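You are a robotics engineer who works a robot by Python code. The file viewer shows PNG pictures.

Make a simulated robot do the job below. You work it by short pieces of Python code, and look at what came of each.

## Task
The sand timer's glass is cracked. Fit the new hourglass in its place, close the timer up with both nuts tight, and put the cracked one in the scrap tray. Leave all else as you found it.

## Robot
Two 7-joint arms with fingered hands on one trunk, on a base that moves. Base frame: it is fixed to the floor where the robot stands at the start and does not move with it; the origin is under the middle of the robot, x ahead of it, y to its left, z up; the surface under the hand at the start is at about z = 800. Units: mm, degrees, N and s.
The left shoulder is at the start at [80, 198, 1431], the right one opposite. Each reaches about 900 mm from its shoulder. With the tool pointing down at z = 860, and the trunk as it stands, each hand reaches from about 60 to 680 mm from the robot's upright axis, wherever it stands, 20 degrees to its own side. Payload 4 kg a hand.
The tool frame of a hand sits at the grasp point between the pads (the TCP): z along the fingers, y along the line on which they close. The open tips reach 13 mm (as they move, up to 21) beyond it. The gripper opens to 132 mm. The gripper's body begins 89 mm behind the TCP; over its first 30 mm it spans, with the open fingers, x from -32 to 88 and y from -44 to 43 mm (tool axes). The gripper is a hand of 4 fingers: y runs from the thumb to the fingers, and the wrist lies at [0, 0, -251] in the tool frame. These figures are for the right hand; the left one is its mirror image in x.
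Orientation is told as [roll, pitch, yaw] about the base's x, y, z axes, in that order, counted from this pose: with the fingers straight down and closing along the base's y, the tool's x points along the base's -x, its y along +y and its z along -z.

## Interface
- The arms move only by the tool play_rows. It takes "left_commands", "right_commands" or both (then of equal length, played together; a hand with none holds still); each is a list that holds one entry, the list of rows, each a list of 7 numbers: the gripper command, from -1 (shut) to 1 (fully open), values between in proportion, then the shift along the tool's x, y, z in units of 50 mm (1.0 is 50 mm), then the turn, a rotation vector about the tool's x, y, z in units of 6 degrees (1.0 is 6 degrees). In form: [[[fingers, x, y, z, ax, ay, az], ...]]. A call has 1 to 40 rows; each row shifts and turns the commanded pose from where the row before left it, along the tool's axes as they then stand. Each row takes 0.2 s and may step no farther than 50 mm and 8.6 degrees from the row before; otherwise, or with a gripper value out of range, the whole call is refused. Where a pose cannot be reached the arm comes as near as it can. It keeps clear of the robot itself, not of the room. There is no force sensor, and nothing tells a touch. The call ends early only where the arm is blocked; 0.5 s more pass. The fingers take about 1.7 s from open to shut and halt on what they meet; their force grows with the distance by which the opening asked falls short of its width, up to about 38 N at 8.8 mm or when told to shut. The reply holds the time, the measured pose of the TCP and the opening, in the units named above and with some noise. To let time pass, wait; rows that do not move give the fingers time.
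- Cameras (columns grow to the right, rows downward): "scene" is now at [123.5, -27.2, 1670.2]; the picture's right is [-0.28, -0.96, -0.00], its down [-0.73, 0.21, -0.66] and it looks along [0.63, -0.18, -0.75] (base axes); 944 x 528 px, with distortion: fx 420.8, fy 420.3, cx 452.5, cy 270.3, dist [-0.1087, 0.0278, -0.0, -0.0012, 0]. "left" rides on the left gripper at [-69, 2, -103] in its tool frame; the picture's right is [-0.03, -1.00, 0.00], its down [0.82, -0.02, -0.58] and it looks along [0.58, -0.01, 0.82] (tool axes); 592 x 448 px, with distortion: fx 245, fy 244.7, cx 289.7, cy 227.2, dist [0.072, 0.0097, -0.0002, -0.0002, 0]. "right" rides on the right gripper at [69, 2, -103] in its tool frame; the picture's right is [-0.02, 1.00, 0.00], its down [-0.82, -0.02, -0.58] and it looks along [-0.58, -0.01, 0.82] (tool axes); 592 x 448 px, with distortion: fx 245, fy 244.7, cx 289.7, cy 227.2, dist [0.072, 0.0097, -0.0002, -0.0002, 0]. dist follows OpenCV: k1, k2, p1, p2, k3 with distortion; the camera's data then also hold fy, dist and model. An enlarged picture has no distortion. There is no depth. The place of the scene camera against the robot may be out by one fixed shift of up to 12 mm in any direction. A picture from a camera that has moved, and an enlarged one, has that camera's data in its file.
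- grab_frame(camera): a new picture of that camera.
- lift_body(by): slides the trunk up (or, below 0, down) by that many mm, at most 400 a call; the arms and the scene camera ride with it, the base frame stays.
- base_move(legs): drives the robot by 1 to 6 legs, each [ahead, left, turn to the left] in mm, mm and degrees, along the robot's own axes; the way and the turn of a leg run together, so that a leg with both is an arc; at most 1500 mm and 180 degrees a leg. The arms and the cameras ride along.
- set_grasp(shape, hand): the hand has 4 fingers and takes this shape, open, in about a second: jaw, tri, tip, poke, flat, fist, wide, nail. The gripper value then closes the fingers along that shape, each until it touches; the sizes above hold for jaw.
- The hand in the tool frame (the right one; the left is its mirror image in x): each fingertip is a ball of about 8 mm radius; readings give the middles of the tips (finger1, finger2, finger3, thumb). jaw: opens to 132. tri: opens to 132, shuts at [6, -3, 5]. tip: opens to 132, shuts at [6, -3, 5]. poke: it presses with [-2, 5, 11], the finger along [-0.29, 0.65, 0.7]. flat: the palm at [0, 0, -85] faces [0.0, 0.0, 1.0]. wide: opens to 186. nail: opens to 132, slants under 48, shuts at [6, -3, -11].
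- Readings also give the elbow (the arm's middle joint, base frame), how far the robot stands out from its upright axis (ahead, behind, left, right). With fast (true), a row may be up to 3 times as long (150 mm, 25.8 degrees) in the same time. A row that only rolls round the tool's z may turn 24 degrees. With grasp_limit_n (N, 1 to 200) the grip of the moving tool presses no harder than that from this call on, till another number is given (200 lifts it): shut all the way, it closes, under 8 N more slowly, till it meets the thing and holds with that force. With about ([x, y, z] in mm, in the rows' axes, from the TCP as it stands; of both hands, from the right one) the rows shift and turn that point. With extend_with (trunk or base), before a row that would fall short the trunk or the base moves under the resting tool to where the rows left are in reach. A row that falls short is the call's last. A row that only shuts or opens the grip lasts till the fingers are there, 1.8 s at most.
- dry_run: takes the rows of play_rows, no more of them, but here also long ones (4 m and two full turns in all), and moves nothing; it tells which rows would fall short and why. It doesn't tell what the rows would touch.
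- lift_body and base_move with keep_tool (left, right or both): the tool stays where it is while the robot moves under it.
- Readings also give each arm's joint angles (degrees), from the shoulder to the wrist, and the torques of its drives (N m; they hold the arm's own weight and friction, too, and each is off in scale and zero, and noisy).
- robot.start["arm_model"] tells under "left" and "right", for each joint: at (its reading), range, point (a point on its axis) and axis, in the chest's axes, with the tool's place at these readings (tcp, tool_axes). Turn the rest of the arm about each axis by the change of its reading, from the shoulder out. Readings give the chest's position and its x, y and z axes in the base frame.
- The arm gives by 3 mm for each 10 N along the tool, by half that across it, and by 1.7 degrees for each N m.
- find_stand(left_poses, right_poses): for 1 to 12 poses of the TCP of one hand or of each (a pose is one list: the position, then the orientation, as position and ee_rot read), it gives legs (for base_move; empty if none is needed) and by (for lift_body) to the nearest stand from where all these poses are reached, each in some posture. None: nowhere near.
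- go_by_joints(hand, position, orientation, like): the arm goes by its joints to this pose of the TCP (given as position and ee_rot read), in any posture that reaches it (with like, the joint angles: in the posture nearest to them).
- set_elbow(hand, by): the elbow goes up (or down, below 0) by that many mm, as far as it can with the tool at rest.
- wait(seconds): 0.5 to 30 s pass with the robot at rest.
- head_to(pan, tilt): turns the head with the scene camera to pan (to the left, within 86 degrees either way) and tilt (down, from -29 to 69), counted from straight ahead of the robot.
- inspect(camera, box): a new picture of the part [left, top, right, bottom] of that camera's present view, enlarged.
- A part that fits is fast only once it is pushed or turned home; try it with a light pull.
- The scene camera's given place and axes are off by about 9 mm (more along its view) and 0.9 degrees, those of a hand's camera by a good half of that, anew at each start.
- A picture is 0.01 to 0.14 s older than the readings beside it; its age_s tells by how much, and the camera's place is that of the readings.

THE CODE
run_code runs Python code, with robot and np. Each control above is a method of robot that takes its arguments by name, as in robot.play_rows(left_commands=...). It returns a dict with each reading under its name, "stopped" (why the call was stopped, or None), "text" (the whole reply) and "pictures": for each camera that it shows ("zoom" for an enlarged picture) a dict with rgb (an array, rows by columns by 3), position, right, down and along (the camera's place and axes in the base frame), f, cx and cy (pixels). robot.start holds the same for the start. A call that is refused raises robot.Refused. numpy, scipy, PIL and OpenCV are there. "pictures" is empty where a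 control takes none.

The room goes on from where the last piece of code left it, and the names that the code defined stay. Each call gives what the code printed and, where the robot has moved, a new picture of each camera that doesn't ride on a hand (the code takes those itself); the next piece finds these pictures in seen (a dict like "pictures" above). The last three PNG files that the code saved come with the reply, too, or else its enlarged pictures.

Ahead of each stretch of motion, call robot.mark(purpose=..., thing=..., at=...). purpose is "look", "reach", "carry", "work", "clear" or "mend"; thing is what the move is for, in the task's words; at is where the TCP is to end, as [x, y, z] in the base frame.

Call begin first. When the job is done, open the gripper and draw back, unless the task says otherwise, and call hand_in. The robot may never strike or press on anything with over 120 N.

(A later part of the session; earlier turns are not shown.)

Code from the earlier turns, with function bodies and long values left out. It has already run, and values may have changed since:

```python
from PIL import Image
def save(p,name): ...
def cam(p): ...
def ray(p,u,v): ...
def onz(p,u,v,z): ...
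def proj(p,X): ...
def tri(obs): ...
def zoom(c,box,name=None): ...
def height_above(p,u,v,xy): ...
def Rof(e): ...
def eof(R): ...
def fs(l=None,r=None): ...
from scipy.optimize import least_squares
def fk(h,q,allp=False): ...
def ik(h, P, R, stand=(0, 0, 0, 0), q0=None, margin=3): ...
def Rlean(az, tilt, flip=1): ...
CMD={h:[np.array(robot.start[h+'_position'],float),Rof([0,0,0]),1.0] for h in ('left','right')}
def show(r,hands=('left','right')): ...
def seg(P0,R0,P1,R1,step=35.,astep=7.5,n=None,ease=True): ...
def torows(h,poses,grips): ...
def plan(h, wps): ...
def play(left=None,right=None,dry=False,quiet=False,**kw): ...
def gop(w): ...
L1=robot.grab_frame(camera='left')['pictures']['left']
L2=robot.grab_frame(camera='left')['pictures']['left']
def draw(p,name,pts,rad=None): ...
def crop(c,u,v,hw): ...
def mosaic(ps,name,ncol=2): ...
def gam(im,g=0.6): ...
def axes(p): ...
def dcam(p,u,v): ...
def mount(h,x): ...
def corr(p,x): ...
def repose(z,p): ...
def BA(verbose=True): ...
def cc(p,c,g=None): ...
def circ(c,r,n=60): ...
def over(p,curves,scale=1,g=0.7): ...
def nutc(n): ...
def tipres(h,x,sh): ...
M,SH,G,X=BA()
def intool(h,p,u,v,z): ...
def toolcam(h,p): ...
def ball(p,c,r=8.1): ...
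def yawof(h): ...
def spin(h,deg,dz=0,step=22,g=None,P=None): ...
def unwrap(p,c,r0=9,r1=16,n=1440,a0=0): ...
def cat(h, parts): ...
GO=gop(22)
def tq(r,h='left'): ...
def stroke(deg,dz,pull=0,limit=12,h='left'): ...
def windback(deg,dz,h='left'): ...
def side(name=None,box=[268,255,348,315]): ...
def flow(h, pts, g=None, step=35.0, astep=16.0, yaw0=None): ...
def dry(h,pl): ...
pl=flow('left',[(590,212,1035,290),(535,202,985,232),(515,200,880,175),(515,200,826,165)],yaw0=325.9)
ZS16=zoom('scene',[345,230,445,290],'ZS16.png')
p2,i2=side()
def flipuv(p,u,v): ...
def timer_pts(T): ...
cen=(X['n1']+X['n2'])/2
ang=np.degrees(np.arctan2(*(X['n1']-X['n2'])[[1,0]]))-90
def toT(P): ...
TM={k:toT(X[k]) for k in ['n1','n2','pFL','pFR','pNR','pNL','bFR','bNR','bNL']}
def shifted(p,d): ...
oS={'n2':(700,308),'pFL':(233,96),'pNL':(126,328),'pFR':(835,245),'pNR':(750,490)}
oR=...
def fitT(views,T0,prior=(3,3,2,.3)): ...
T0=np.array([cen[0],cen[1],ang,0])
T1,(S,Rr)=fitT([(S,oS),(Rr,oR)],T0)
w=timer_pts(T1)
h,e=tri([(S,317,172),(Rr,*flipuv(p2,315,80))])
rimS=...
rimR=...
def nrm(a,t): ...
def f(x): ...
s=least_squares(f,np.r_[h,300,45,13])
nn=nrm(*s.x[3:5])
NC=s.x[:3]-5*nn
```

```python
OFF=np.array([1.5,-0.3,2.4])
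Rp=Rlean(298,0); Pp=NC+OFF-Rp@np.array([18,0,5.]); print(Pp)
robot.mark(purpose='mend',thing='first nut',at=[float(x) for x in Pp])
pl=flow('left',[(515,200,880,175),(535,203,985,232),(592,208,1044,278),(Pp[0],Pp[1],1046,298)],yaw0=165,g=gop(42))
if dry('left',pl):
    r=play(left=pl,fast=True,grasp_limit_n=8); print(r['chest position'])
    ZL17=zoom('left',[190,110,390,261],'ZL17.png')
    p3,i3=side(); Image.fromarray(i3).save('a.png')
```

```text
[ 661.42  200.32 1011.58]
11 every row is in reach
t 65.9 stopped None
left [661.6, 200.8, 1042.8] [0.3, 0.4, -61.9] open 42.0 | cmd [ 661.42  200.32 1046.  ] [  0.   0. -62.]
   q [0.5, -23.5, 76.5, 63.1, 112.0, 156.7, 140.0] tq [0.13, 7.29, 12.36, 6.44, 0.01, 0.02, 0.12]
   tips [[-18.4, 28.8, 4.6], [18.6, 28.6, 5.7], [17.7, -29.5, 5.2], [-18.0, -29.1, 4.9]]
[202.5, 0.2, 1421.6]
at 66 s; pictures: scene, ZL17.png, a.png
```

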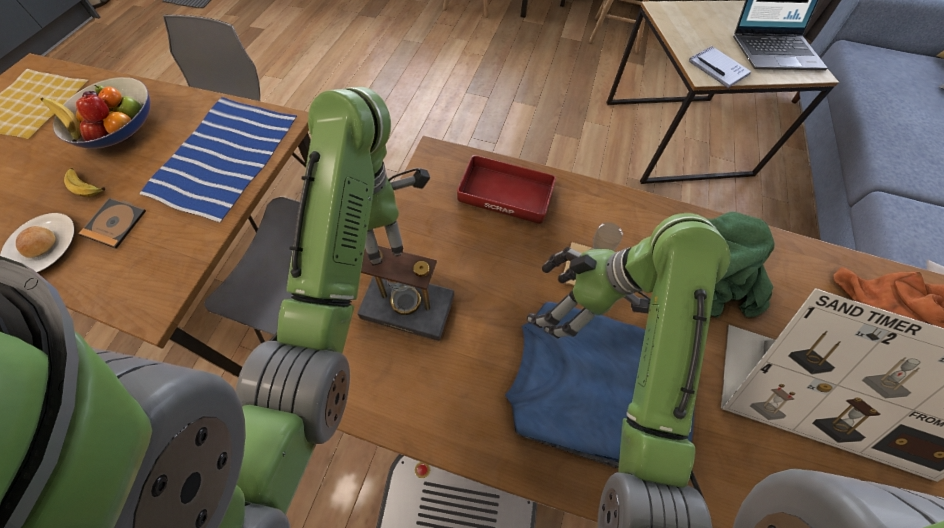

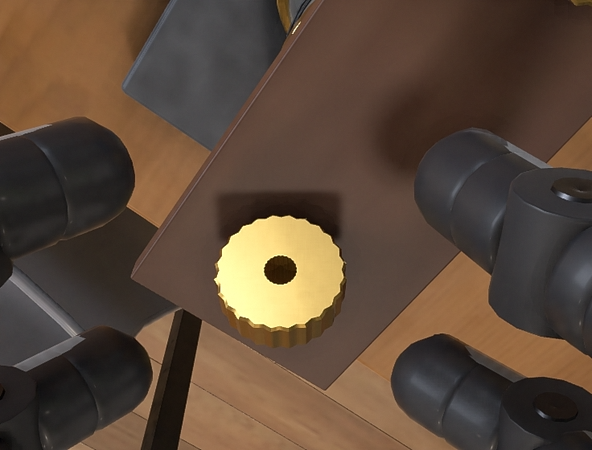

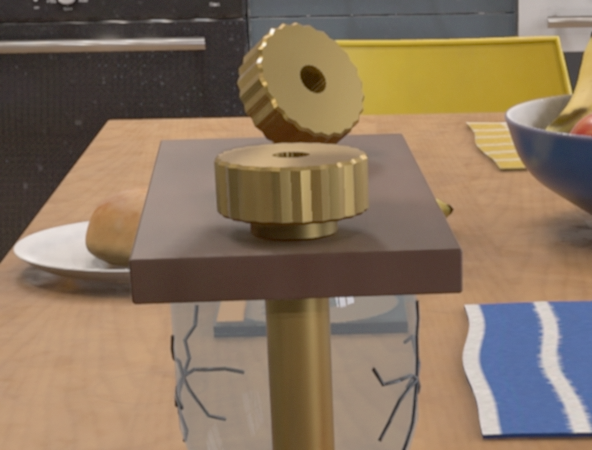

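```python
for z in (34,35,36,37,38,39): print(intool('left',ZL17,280.5,270,z), np.linalg.norm(intool('left',ZL17,215,271,z)-intool('left',ZL17,346,271,z)))
for z in (51,52,53,54,55): a=intool('left',ZL17,131,276,z); b=intool('left',ZL17,326,389,z); print(a,b,np.linalg.norm(a-b))
print('expected top centre in tool', Rp.T@(s.x[:3]+OFF-CMD['left'][0]))
print('expected corners',[Rp.T@(w(TM[k])+OFF-CMD['left'][0]) for k in ('pFL','pNL')])
```

```text
[12.97 -0.76 34.  ] 26.450705900485346
[13.53 -0.76 35.  ] 26.654271100484753
[14.09 -0.75 36.  ] 26.857836300484166
[14.66 -0.74 37.  ] 27.061401500483576
[15.22 -0.74 38.  ] 27.264966700482987
[15.78 -0.73 39.  ] 27.4685319004824
[24.99 33.6  51.  ] [ 56.9  -12.78  51.  ] 56.30323298226114
[25.56 33.84 52.  ] [ 57.69 -12.86  52.  ] 56.68641169408609
[26.14 34.08 53.  ] [ 58.49 -12.93  53.  ] 57.069590405911036
[26.72 34.32 54.  ] [ 59.29 -13.01  54.  ] 57.452769117736
[27.3  34.56 55.  ] [ 60.08 -13.08  55.  ] 57.835947829560936
expected top centre in tool [13.73  0.   36.83]
expected corners [array([26.66, 34.98, 53.35]), array([ 58.68, -12.22,  53.34])]
at 66 s; pictures: none, as the robot has not moved
```

```python
P=CMD['left'][0]+CMD['left'][1]@np.array([0.6,-0.75,34.0])
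r=play(left=[dict(P=P+[0,0,10],n=2),dict(P=P,n=2,g=gop(34))],quiet=True)
a=zoom('left',[190,110,390,261]); p3,i3=side()
print(intool('left',a,280,310,3))
Image.fromarray(i3).save('b.png'); save(a,'a.png'); show(r,['left'])
```

```text
[ 2.81 -1.01  3.  ]
t 67.8 stopped None
left [661.1, 199.9, 1010.5] [-0.1, 0.3, -61.8] open 31.9 | cmd [ 660.47  200.49 1012.  ] [  0.   0. -62.]
   q [0.4, -20.5, 65.4, 68.9, 117.3, 150.6, 145.4] tq [-0.05, 7.95, 11.52, 6.27, -0.03, 0.12, 0.1]
   tips [[-18.3, 25.2, 4.7], [17.9, 24.7, 4.9], [17.8, -24.4, 5.0], [-18.3, -24.7, 6.3]]
at 68 s; pictures: scene, b.png, a.png
```

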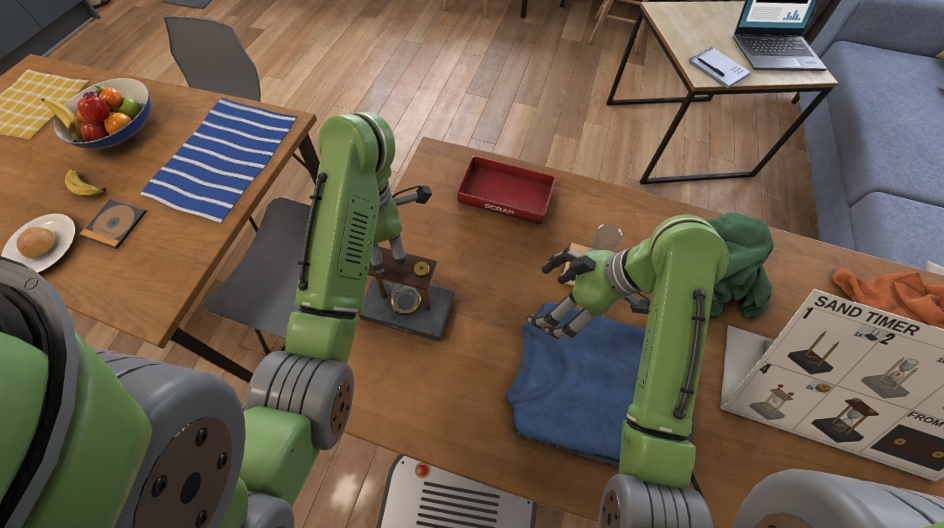

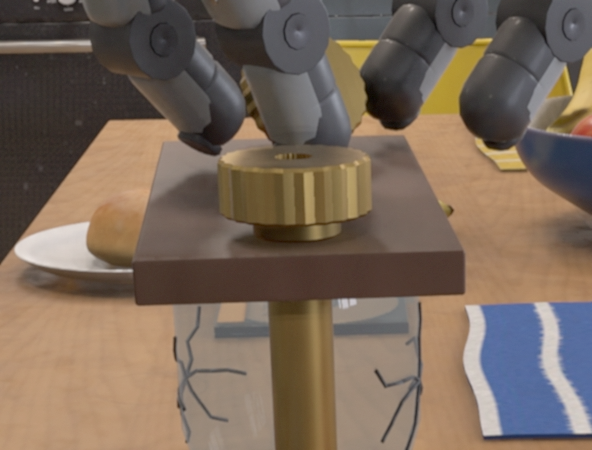

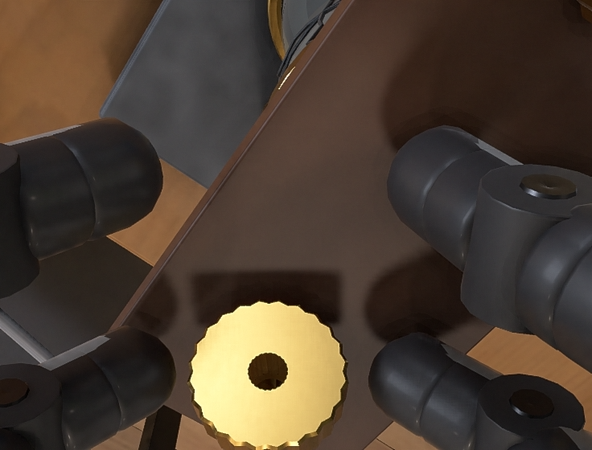

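```python
print(intool('left',a,268,372,2.4))
r=play(left=[dict(g=-1,n=1)],grasp_limit_n=10)
a=zoom('left',[190,130,390,281]); p3,i3=side(); mosaic([a,i3],'a.png')
```

```text
[14.81  0.82  2.4 ]
t 70.0 stopped None
left [661.4, 199.9, 1010.3] [-0.1, 0.3, -61.8] open 4.9 | cmd [ 660.47  200.49 1012.  ] [  0.   0. -62.]
   q [0.4, -20.5, 65.3, 68.9, 117.4, 150.6, 145.4] tq [-0.04, 8.11, 11.79, 6.61, 0.08, 0.04, 0.16]
   tips [[-18.0, 5.1, 4.8], [19.0, 17.7, 5.1], [18.4, -19.7, 4.1], [-18.1, -4.1, 5.4]]
at 70 s; pictures: scene, a.png
```

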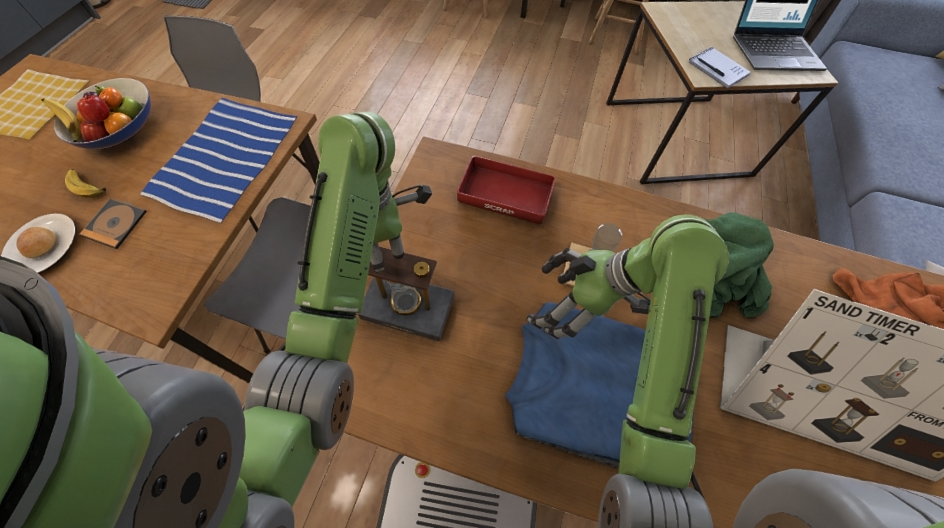

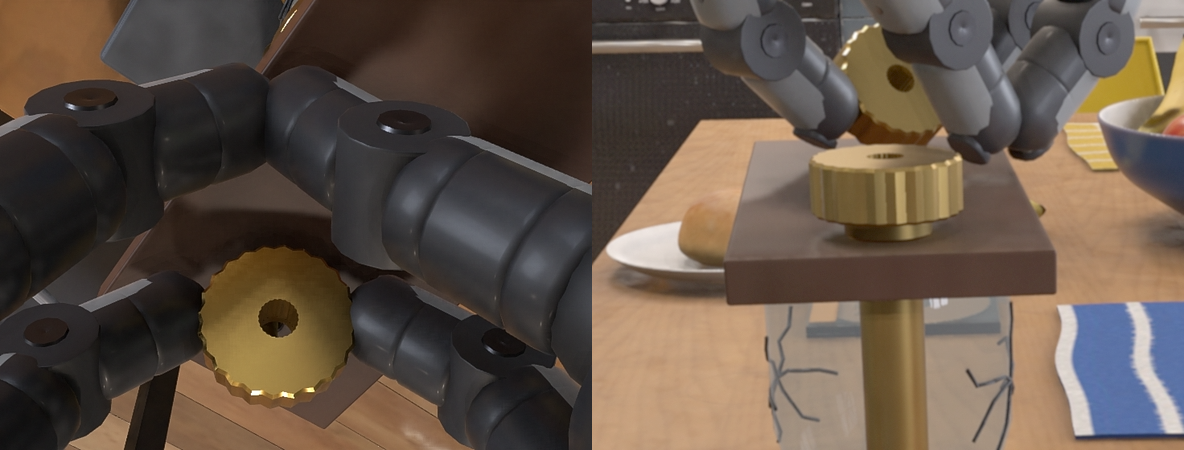

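```python
P=CMD['left'][0]; d=np.array([np.cos(np.radians(298)),np.sin(np.radians(298)),0])
r=play(left=[dict(P=P+1.5*d+[0,0,6],n=2),dict(P=P+2*d+[0,0,28],n=3)])
a=zoom('left',[190,130,390,281]); p3,i3=side(box=[268,270,348,330]); mosaic([a,i3],'a.png')
```

```text
t 71.3 stopped None
left [660.8, 199.3, 1041.0] [0.0, 0.3, -61.8] open 4.9 | cmd [ 661.41  198.73 1040.  ] [  0.   0. -62.]
   q [0.1, -22.5, 73.4, 65.0, 112.4, 156.4, 140.7] tq [0.46, 8.55, 11.68, 6.4, -0.08, 0.07, 0.06]
   tips [[-18.0, 5.1, 4.8], [19.0, 17.7, 5.1], [18.4, -19.7, 4.1], [-18.1, -4.1, 5.4]]
at 71 s; pictures: scene, a.png
```

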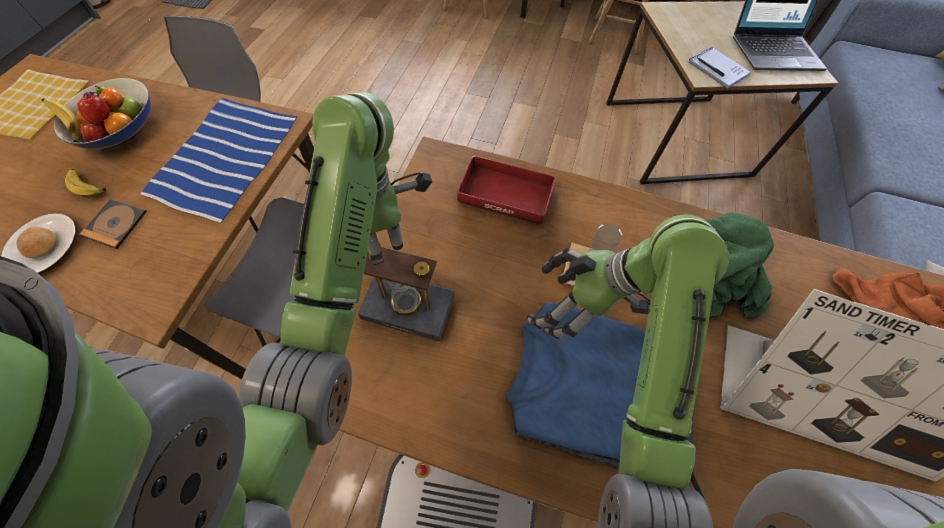

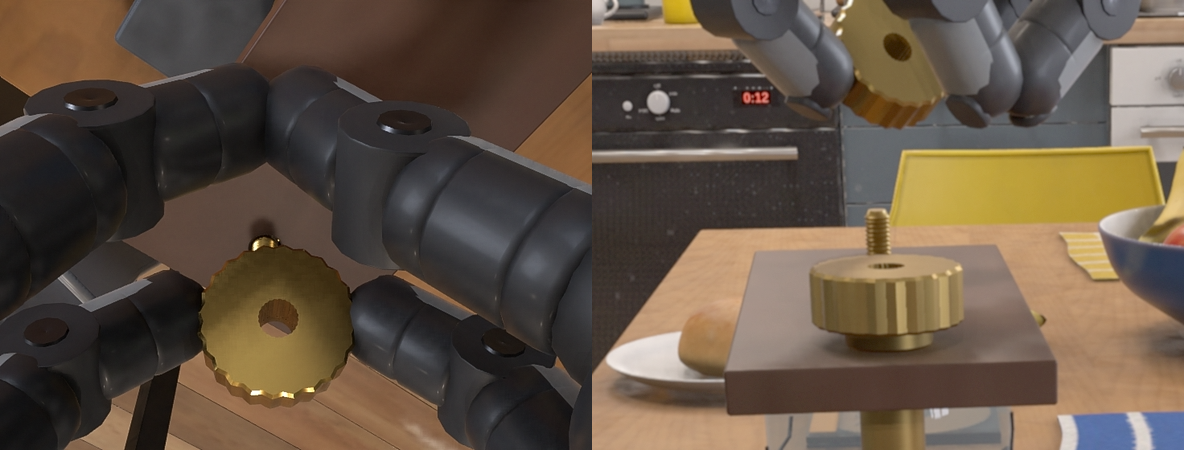

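```python
NP=np.array([18.5,-1,5.])   # nut centre in the tool
def tcp_for(P,az,t,off=NP): return list(np.array(P,float)-Rlean(az,t)@off)+[az,t]
for az,t,xy in ((270,40,(520,190)),(270,40,(520,150)),(250,40,(505,170)),(298,40,(525,170)),(270,30,(520,190))):
    pts=[tcp_for((590,195,1034),(298+az)/2,3),tcp_for((xy[0]+14,xy[1],975),az,t*.35),tcp_for((xy[0],xy[1],880),az,t*.9),tcp_for((xy[0],xy[1],826),az,t)]
    pl=flow('left',pts,yaw0=298,astep=8,step=32); print(az,t,xy,end=' '); dry('left',pl)
    print(ik('left',pl[0][-1][0],pl[0][-1][1],(202,0,0,-10),q0=[10,-40,50,80,140,100,140]))
```

```text
270 40 (520, 190) 11 left hand would fall short: row 6 (row 6: the arm would meet the robot's body; short by 21.0 mm and 4.0 degrees; another posture of the arm reaches the last pose; with extend_with the robot looks for a place from which the rows are in reach)
(array([ 30.98,  -3.61, -12.08, 104.26, 161.  , 139.94, 100.4 ]), np.float64(6.706441232914492))
270 40 (520, 150) 11 left hand would fall short: row 10, 11 (row 10: joint 5 at its end (1 is at the shoulder); short by 27.0 mm and 2.0 degrees; another posture of the arm reaches the last pose; with extend_with the robot looks for a place from which the rows are in reach)
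(array([ 24.85,  -5.1 , -12.09, 107.8 , 161.  , 140.64, 105.9 ]), np.float64(28.57862586520152))
250 40 (505, 170) 12 left hand would fall short: row 8 (row 8: the arm would meet the robot's body; short by 17.0 mm and 5.0 degrees; another posture of the arm reaches the last pose; with extend_with the robot looks for a place from which the rows are in reach)
(array([ 22.17, -30.65,  51.6 ,  57.23, 160.19, 133.54,  89.49]), np.float64(0.0002835282541770505))
298 40 (525, 170) 11 left hand would fall short: row 8, 9, 10, 11 (row 8: joint 5 at its end (1 is at the shoulder); short by 19.0 mm and 5.0 degrees; another posture of the arm reaches the last pose; with extend_with the robot looks for a place from which the rows are in reach)
(array([ 38.07, -10.34, -12.09, 117.45, 161.  , 140.57, 119.97]), np.float64(78.37238927858563))
270 30 (520, 190) 11 left hand would fall short: row 7 (row 7: the arm would meet the robot's body; short by 29.0 mm and 6.0 degrees; another posture of the arm reaches the last pose; with extend_with the robot looks for a place from which the rows are in reach)
(array([ 23.36,  -7.35, -12.04, 111.34, 161.  , 129.92, 113.49]), np.float64(1.1995943905804052))
at 71 s; pictures: scene
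```

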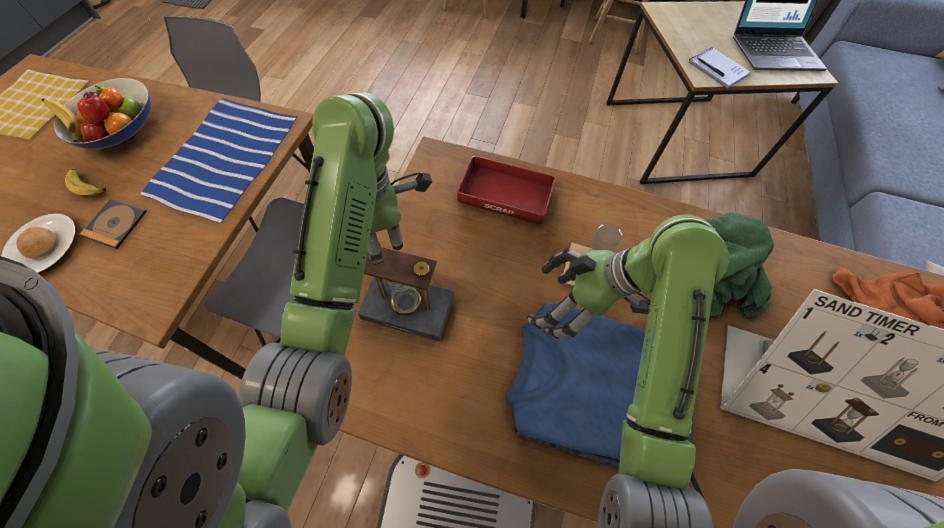

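```python
for az,t,xy in ((90,35,(505,250)),(90,40,(505,250)),(100,35,(495,250)),(80,35,(510,260))):
    pts=[tcp_for((590,200,1036),255,0),tcp_for((530,205,985),190,0),tcp_for((xy[0],xy[1]-20,890),120,t*.45),tcp_for((xy[0],xy[1],826),az,t)]
    pl=flow('left',pts,yaw0=298,astep=14,step=30); print(az,t,xy,end=' '); dry('left',pl)
    print(ik('left',pl[0][-1][0],pl[0][-1][1],(202,0,0,-10),q0=[-10,-40,50,80,140,100,0]))
```

```text
90 35 (505, 250) 17 every row is in reach
(array([-19.64, -44.58,  54.1 ,  69.29, 110.69, 112.06, -14.21]), np.float64(0.00013191109644994261))
90 40 (505, 250) 17 every row is in reach
(array([-23.78, -42.39,  54.  ,  65.16, 105.18, 115.98, -12.04]), np.float64(0.0001648042472706798))
100 35 (495, 250) 16 every row is in reach
(array([-18.25, -43.04,  55.64,  66.09, 109.42, 118.46, -10.39]), np.float64(0.00015591940716751444))
80 35 (510, 260) 18 every row is in reach
(array([-18.2 , -47.65,  52.19,  73.96, 113.12, 102.98, -18.93]), np.float64(9.346597294065732e-05))
at 71 s; pictures: scene
```

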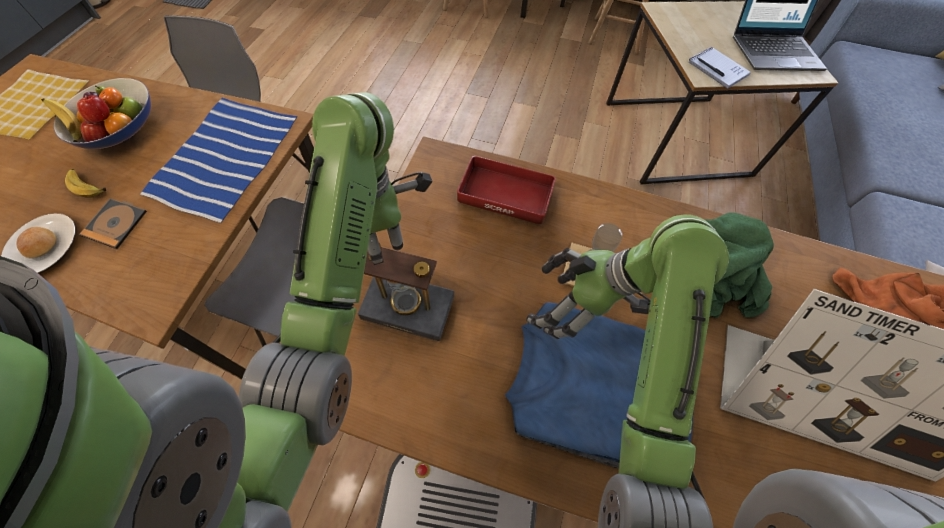

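```python
az,t,xy=90,40,(503,230)
pts=[tcp_for((590,200,1036),255,0),tcp_for((528,205,985),190,0),tcp_for((xy[0],xy[1]-15,890),120,t*.45),tcp_for((xy[0],xy[1],823),az,t)]
pl=flow('left',pts,yaw0=298,astep=14,step=30)
robot.mark(purpose='carry',thing='first nut',at=[float(x) for x in tcp_for((xy[0],xy[1],812),az,t)[:3]])
if dry('left',pl):
    r=play(left=pl,fast=True); print(r['chest position'])
    a=zoom('left',[190,130,390,281]); L18=robot.grab_frame(camera='left')['pictures']['left']; mosaic([a,L18],'a.png')
    ZS18=zoom('scene',[310,340,410,400],'b.png')
```

```text
17 every row is in reach
t 75.3 stopped None
left [500.6, 242.2, 838.6] [0.2, -40.4, 90.0] open 4.9 | cmd [502.   240.96 838.72] [  0. -40.  90.]
   q [-28.1, -46.0, 64.2, 56.3, 105.8, 117.2, -7.9] tq [-0.12, 2.0, 8.77, 5.58, -1.02, -0.06, 0.1]
   tips [[-18.0, 5.1, 4.8], [19.0, 17.7, 5.1], [18.4, -19.7, 4.1], [-18.1, -4.1, 5.4]]
[200.2, -0.8, 1412.3]
at 75 s; pictures: scene, a.png, b.png
```

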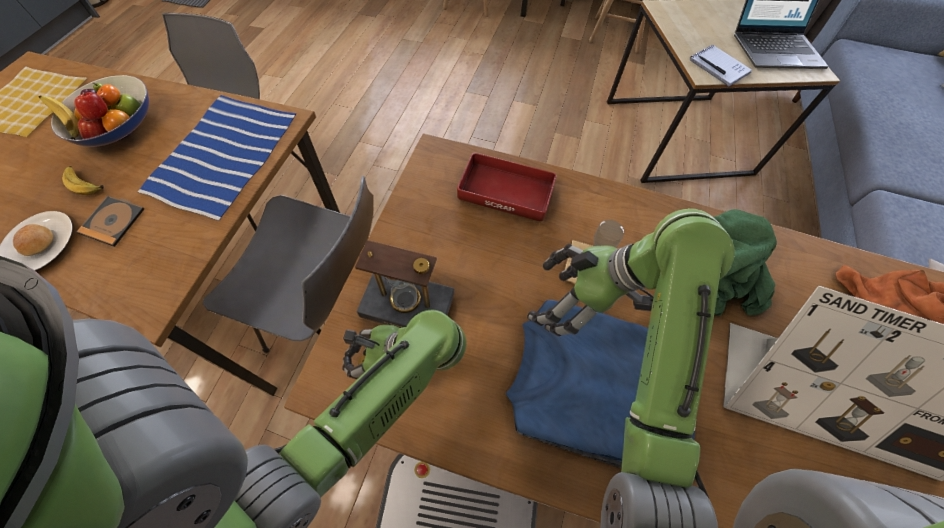

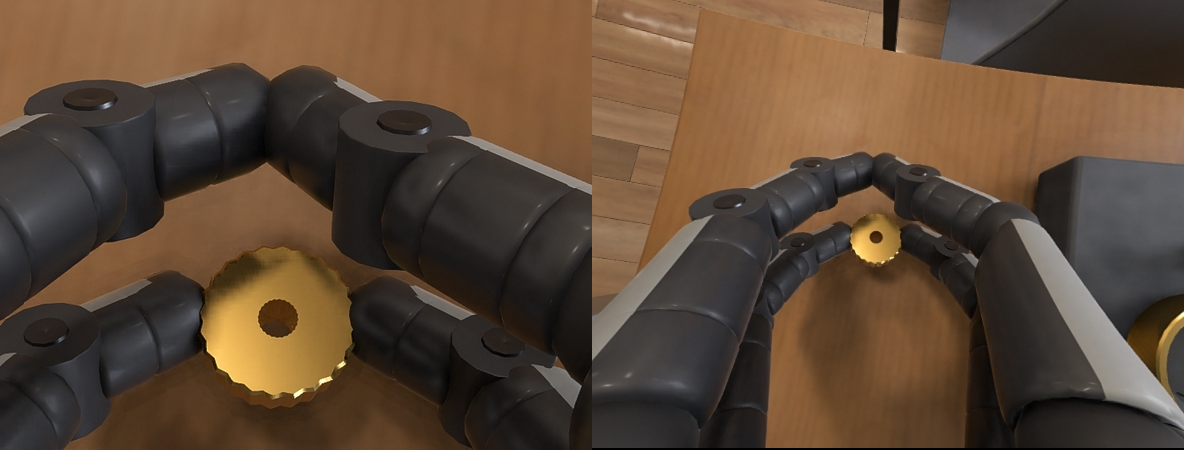

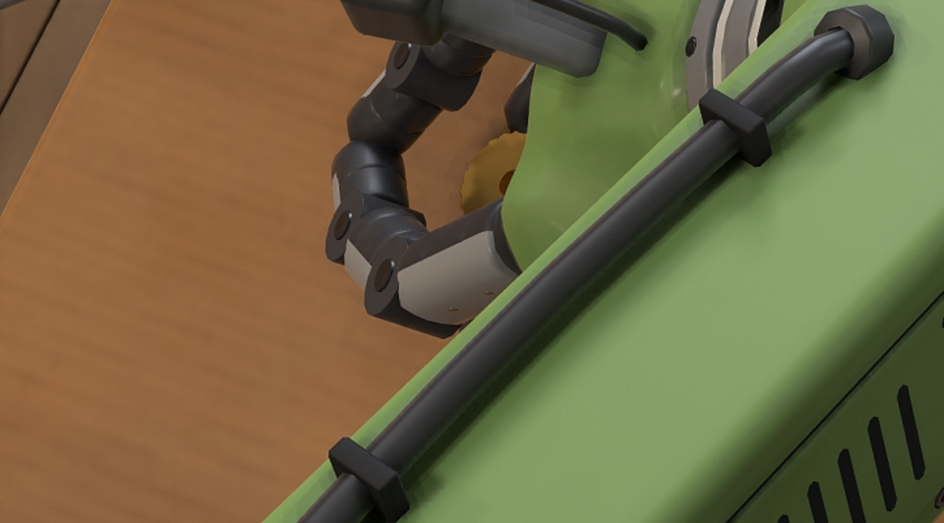

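```python
Lc=cc(L18,'left'); w=timer_pts(T1)
print(cam(Lc)['position'], CMD['left'][0]+CMD['left'][1]@mount('left',M['left'])[0])
print(tri([(Lc,108,9),(cc(L1,'left','l1'),171,118),(cc(L2,'left','l2'),181,232)]))
print(w(TM['bNL']),height_above(Lc,485,157,w(TM['bNL'])[:2]),height_above(Lc,446,175,w(TM['bNL'])[:2]),onz(Lc,485,157,829.7),onz(Lc,446,175,799.8))
r=play(left=[dict(P=CMD['left'][0]-[0,0,8],n=2)])
a=zoom('left',[190,130,390,281])
r=play(left=[dict(P=CMD['left'][0]-[0,0,3],n=1)])
b=zoom('left',[190,130,390,281]); mosaic([a,b],'a.png')
```

```text
[502.06 224.07 951.54] [503.67 225.31 950.83]
(array([391.35, 368.27, 797.  ]), [1.53, 0.32, 1.83])
[599.13 272.27 829.82] [599.42 271.66 829.59] [599.5  271.51 801.22] [599.33 271.61 829.7 ] [600.42 271.96 799.8 ]
t 75.9 stopped None
left [501.1, 242.3, 831.6] [0.0, -40.4, 90.0] open 4.9 | cmd [502.   240.96 830.72] [  0. -40.  90.]
   q [-28.0, -44.5, 62.5, 55.4, 106.6, 115.9, -6.6] tq [0.16, 1.23, 9.07, 6.18, -0.86, -0.21, 0.17]
   tips [[-18.0, 5.1, 4.8], [19.0, 17.7, 5.1], [18.4, -19.7, 4.1], [-18.1, -4.1, 5.4]]
t 76.6 stopped None
left [501.1, 241.7, 827.0] [0.0, -40.4, 89.9] open 4.9 | cmd [502.   240.96 827.72] [  0. -40.  90.]
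   q [-28.0, -44.0, 61.9, 55.2, 106.9, 115.4, -6.0] tq [0.08, 1.56, 9.15, 6.07, -0.92, -0.11, 0.13]
   tips [[-18.0, 5.1, 4.8], [19.0, 17.7, 5.1], [18.4, -19.7, 4.1], [-18.1, -4.1, 5.4]]
at 77 s; pictures: scene, a.png
```

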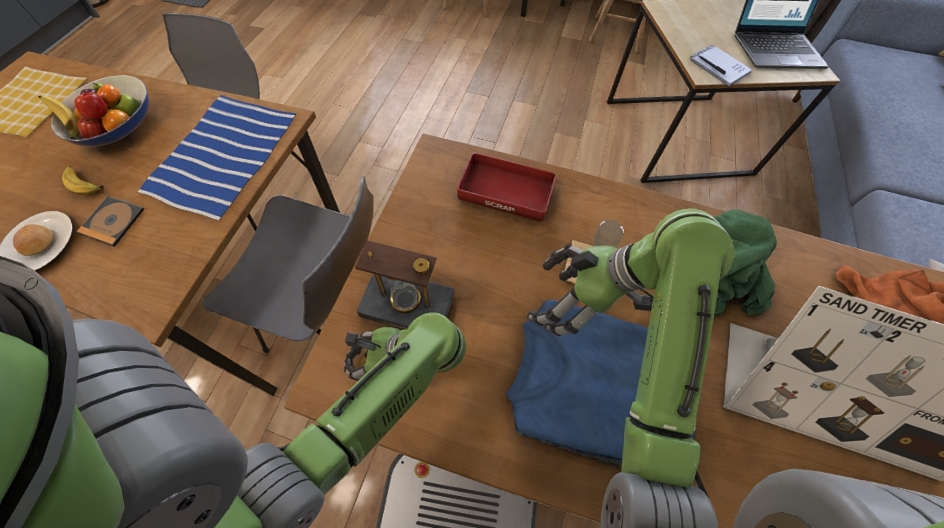

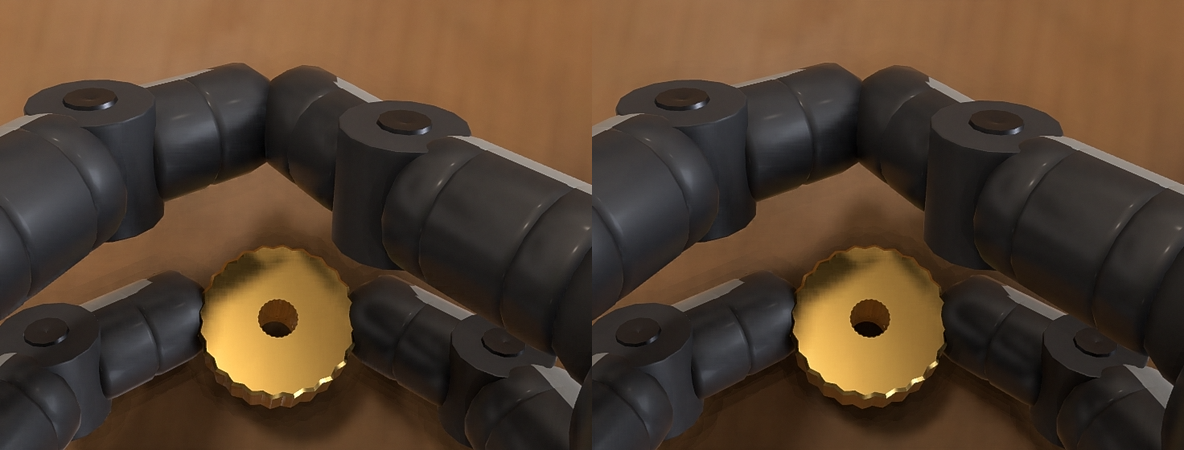

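```python
r=play(left=[dict(P=CMD['left'][0]-[0,0,3],n=1)])
c=zoom('left',[190,130,390,281]); mosaic([b,c],'a.png')
```

```text
t 77.1 stopped None
left [500.4, 241.0, 824.5] [0.0, -40.4, 90.0] open 4.6 | cmd [502.   240.96 824.72] [  0. -40.  90.]
   q [-28.1, -43.7, 61.5, 55.0, 107.1, 115.1, -5.6] tq [-0.38, 1.21, 8.74, 5.96, -0.7, -0.1, 0.11]
   tips [[-18.0, 5.1, 4.8], [19.0, 17.7, 5.1], [18.7, -19.0, 3.7], [-18.1, -4.1, 5.4]]
at 77 s; pictures: scene, a.png
```

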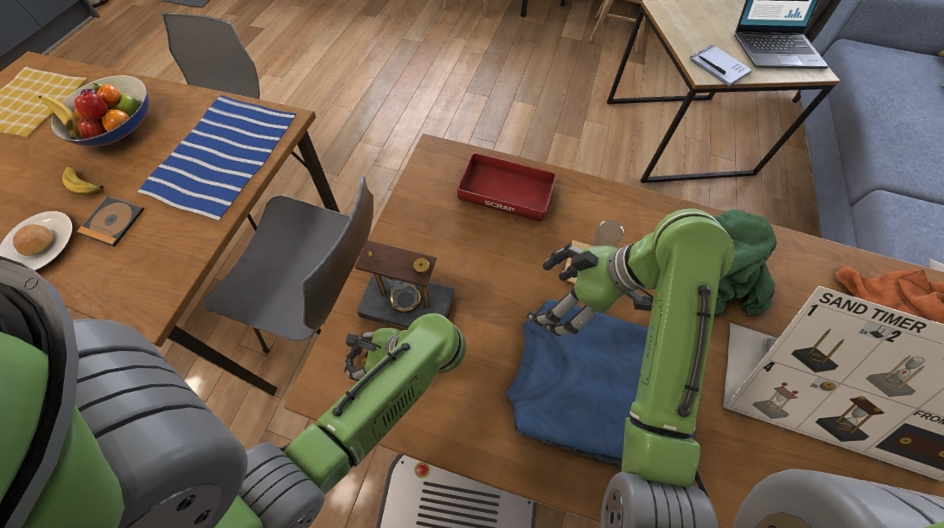

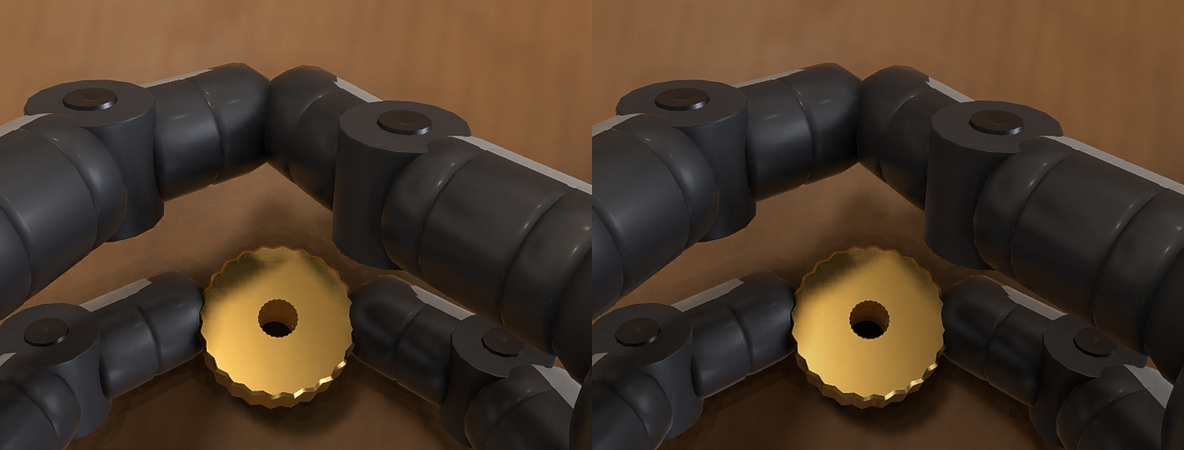

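```python
robot.mark(purpose='clear',thing='first nut',at=[503,235,850])
r=play(left=[dict(g=gop(38),n=1)],quiet=True)
A1=zoom('left',[190,130,390,281],'a.png'); A1cmd=[CMD['left'][0].copy(),CMD['left'][1].copy()]; show(r,['left'])
```

```text
t 78.4 stopped None
left [500.6, 242.4, 825.5] [-0.1, -40.3, 90.0] open 38.9 | cmd [502.   240.96 824.72] [  0. -40.  90.]
   q [-28.2, -43.9, 61.6, 55.2, 107.1, 115.2, -5.7] tq [0.05, 1.38, 7.62, 5.39, -0.39, -0.15, 0.21]
   tips [[-18.4, 27.6, 4.9], [17.8, 28.8, 4.1], [17.4, -27.5, 4.8], [-18.4, -27.0, 5.0]]
at 78 s; pictures: scene, a.png
```

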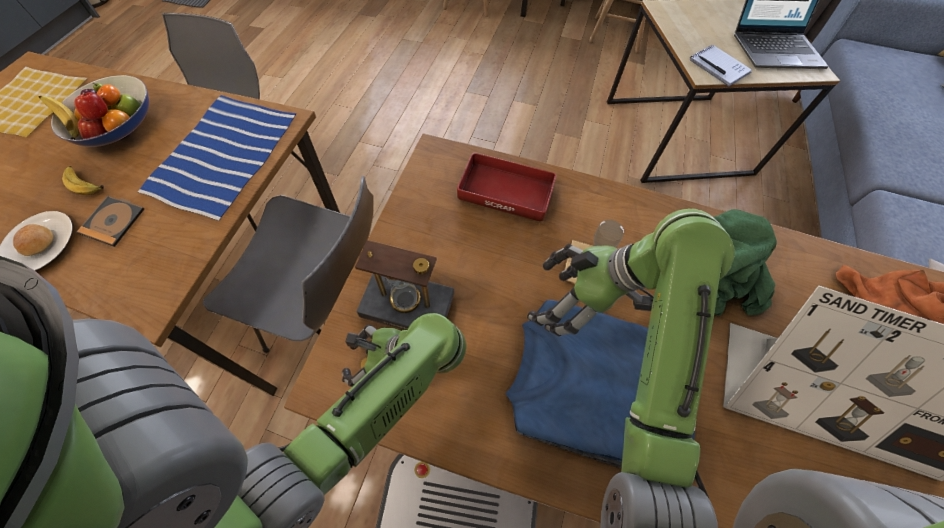

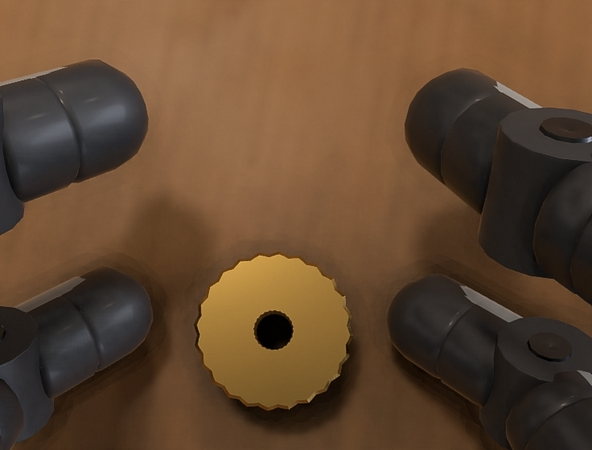

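```python
robot.mark(purpose='reach',thing='second nut',at=[639,130.6,1008])
pl=flow('left',[(503,228,872,88,26),(522,195,975,60,5),(572,158,1040,10,0),(639,130.6,1034,-29,0)],yaw0=90,astep=14,step=35,g=gop(30))
if dry('left',pl):
    r=play(left=pl,fast=True); print(r['chest position'])
    ZL19=zoom('left',[215,120,375,241],'a.png')
    ZS19=zoom('scene',[310,340,410,400],'b.png')
```

```text
12 every row is in reach
t 82.0 stopped None
left [641.3, 130.1, 1033.4] [0.0, 0.3, -28.7] open 29.1 | cmd [ 639.   130.6 1034. ] [  0.   0. -29.]
   q [-10.5, -35.3, 94.8, 49.7, 125.3, 140.9, -162.8] tq [-0.12, 6.25, 12.88, 6.66, 0.03, 0.0, 0.21]
   tips [[-18.2, 22.3, 5.3], [18.0, 23.5, 4.9], [19.1, -22.1, 6.0], [-17.9, -23.3, 6.8]]
[202.2, 0.5, 1410.6]
at 82 s; pictures: scene, a.png, b.png
```

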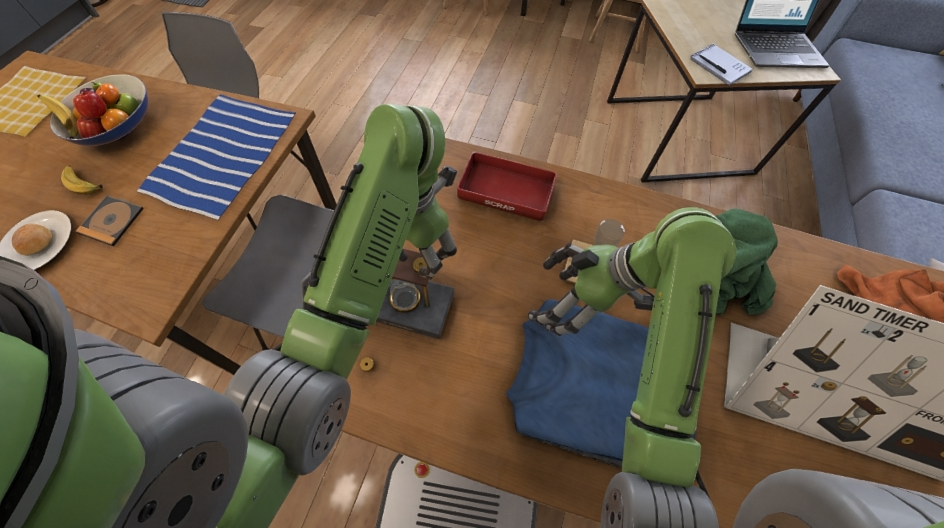

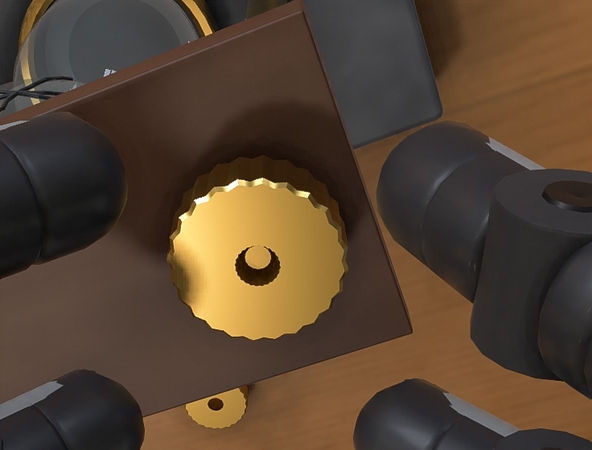

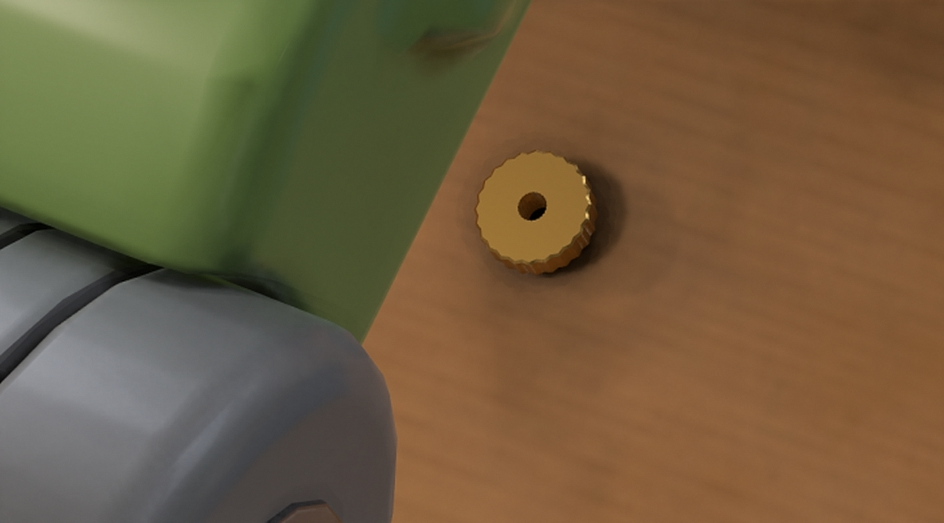

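```python
def nutin(p,c,l,r_,D=27.0,h='left'):
    z=25.
    for i in range(5):
        wd=np.linalg.norm(intool(h,p,*l,z)-intool(h,p,*r_,z)); t=mount(h,M[h])[0]; z=t[2]+(z-t[2])*D/wd
    return intool(h,p,*c,z)
print(nutin(ZL19,(257.5,265),(167,263),(348,266)), intool('left',ZL19,257.5,265,27))
for z in (40,41,42,43): a=intool('left',ZL19,304,11,z); b=intool('left',ZL19,412,331,z); print(z,np.linalg.norm(a-b))
print('nut1 on table',onz(cc(ZS19,'scene'),532,206,813.8),tri([(cc(ZS19,'scene'),532,206),(cc(ZL19,'left'),216,404),(cc(A1,'left'),273,329)]))
n=intool('left',ZL19,257.5,265,27)
P=CMD['left'][0]+CMD['left'][1]@np.array([n[0],n[1],26.0])
r=play(left=[dict(P=P+[0,0,8],n=2,g=GO),dict(P=P,n=2)])
a=zoom('left',[215,135,375,256]); p3,i3=side(); mosaic([a,i3],'a.png')
```

```text
[ 2.84 -0.57 26.68] [ 3.   -0.56 27.  ]
40 55.95849551277203
41 56.37014491864686
42 56.78179432452167
43 57.1934437303965
nut1 on table [499.38 225.89 813.8 ] (array([499.73, 226.73, 813.04]), [0.63, 0.97, 1.49])
t 83.3 stopped None
left [637.0, 131.7, 1007.9] [0.0, 0.4, -28.7] open 20.8 | cmd [ 636.11  131.56 1008.  ] [  0.   0. -29.]
   q [-10.5, -35.1, 89.1, 53.6, 127.7, 137.6, -160.3] tq [-0.03, 5.95, 12.24, 6.93, 0.19, -0.05, 0.17]
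   tips [[-18.4, 18.1, 5.5], [17.4, 18.2, 5.1], [17.8, -17.4, 5.7], [-19.0, -19.1, 4.9]]
at 83 s; pictures: scene, a.png
```

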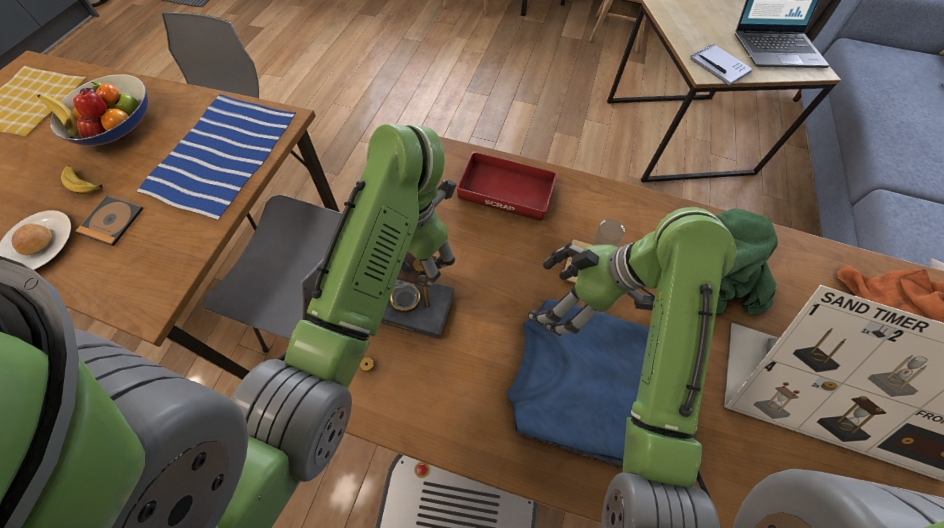

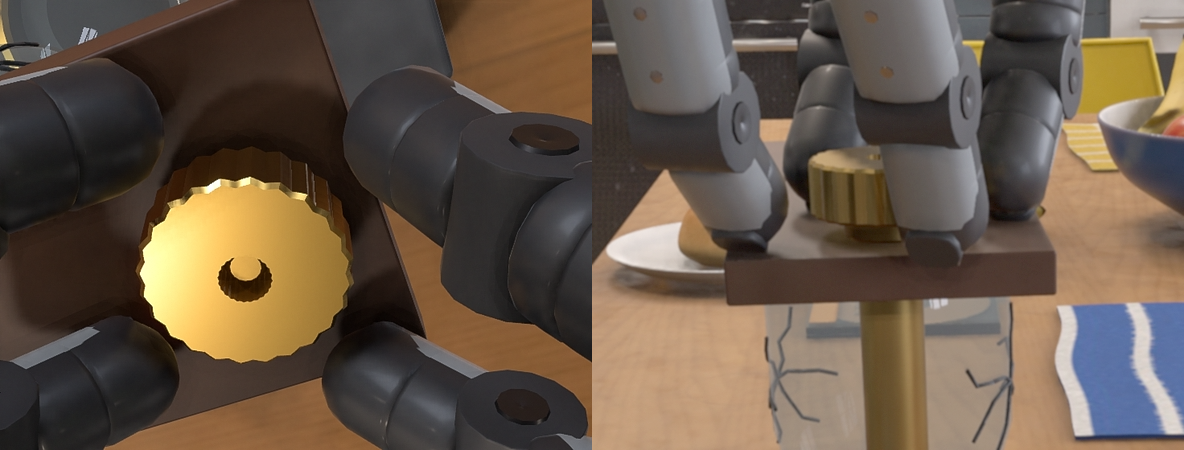

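```python
print(nutin(a,(245,279),(136,277),(355,279)))
P=CMD['left'][0]+CMD['left'][1]@np.array([-0.7,0.4,0])
robot.mark(purpose='work',thing='second nut',at=[float(x) for x in P])
pl=cat('left',[dict(P=P,n=1),dict(g=-1,n=1),lambda:spin('left',44,dz=0.1,step=11),lambda:spin('left',296,dz=0.8,step=23.9)])
if dry('left',pl):
    r=play(left=pl,grasp_limit_n=30)
    b=zoom('left',[215,135,375,256]); p3,i3=side(); mosaic([b,i3],'a.png')
```

```text
[-1.04  0.58  0.57]
19 every row is in reach
t 88.0 stopped None
left [637.9, 131.5, 1007.6] [-0.2, 0.1, -48.6] open 0.3 | cmd [ 636.91  131.57 1008.9 ] [  0.   0. -49.]
   q [-10.4, -21.7, 61.7, 76.3, 111.3, 158.0, 163.1] tq [0.3, 8.47, 12.8, 8.07, 0.12, -0.14, 0.24]
   tips [[-17.2, 4.2, 4.2], [18.4, 4.5, 3.9], [18.4, -4.1, 4.7], [-18.0, -5.1, 4.3]]
at 88 s; pictures: scene, a.png
```

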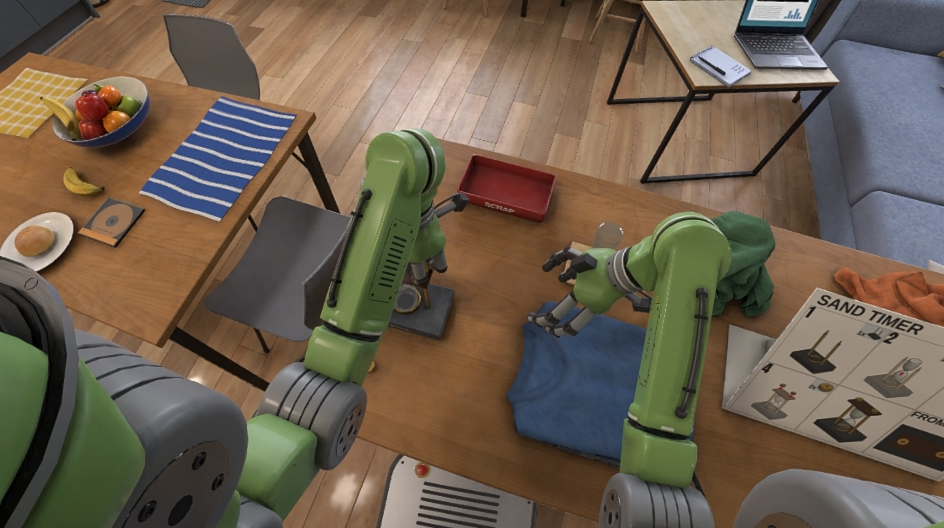

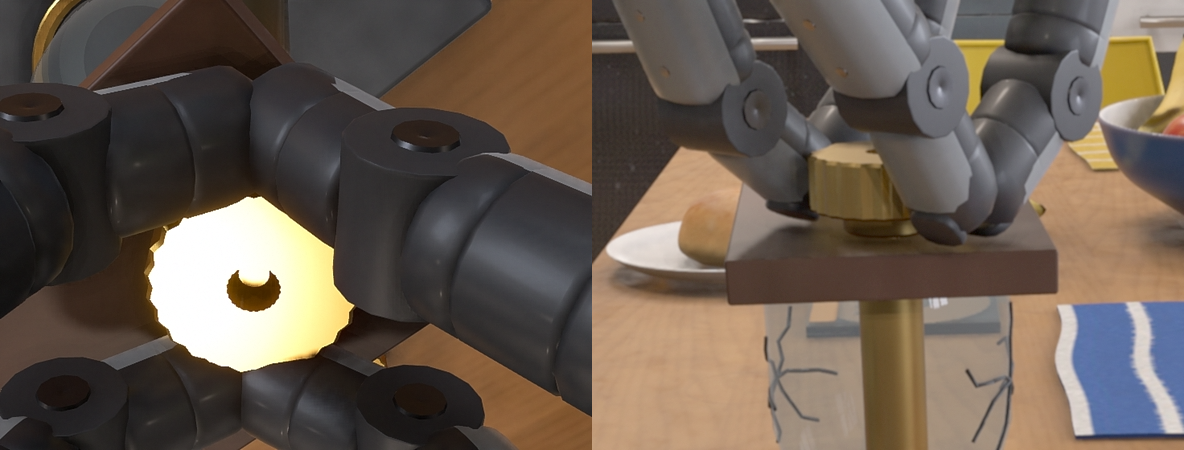

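```python
def cycle(deg,dz0,dz,limit=12,h='left',quiet=False):
    pl=cat(h,[dict(g=GO,P=CMD[h][0]+[0,0,dz0],n=1),lambda:spin(h,-deg,step=23.9),dict(g=-1,n=1),lambda:spin(h,deg,dz=dz,step=23.9)])
    return play(**{h:pl},grasp_limit_n=limit,quiet=quiet)
ims=[]
for k in range(3):
    r=cycle(340,0.2,0.8)
    ims+=[zoom('left',[215,135,375,256]),side()[1]]
    if r['stopped']: break
mosaic(ims,'a.png')
```

```text
t 96.5 stopped None
left [638.7, 130.6, 1009.1] [0.0, 0.2, -48.6] open 0.3 | cmd [ 636.91  131.57 1009.9 ] [  0.   0. -49.]
   q [-10.3, -20.8, 60.2, 77.6, 109.1, 160.3, 160.9] tq [0.9, 7.82, 11.19, 6.07, -0.53, -0.27, 0.22]
   tips [[-18.0, 6.1, 5.5], [18.1, 5.0, 5.9], [18.2, -5.7, 5.3], [-19.2, -5.5, 4.7]]
t 105.0 stopped None
left [638.2, 131.1, 1011.2] [0.1, 0.2, -48.6] open 0.3 | cmd [ 636.91  131.57 1010.9 ] [  0.   0. -49.]
   q [-10.5, -22.0, 61.8, 76.0, 112.4, 156.5, 164.4] tq [0.34, 7.31, 11.54, 6.62, -0.17, 0.38, 0.16]
   tips [[-17.8, 4.5, 4.5], [18.1, 5.4, 3.7], [17.4, -6.3, 3.5], [-18.7, -5.9, 5.4]]
t 113.6 stopped None
left [637.5, 132.0, 1014.3] [0.1, 0.2, -49.0] open 0.3 | cmd [ 636.91  131.57 1011.9 ] [  0.   0. -49.]
   q [-10.4, -19.6, 56.3, 79.6, 111.1, 158.0, 162.8] tq [0.44, 7.63, 11.43, 6.84, -0.55, -0.51, 0.14]
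   tips [[-17.8, 4.5, 4.5], [18.1, 2.6, 3.8], [18.0, -3.1, 5.0], [-19.0, -3.2, 4.7]]
at 114 s; pictures: scene, a.png
```

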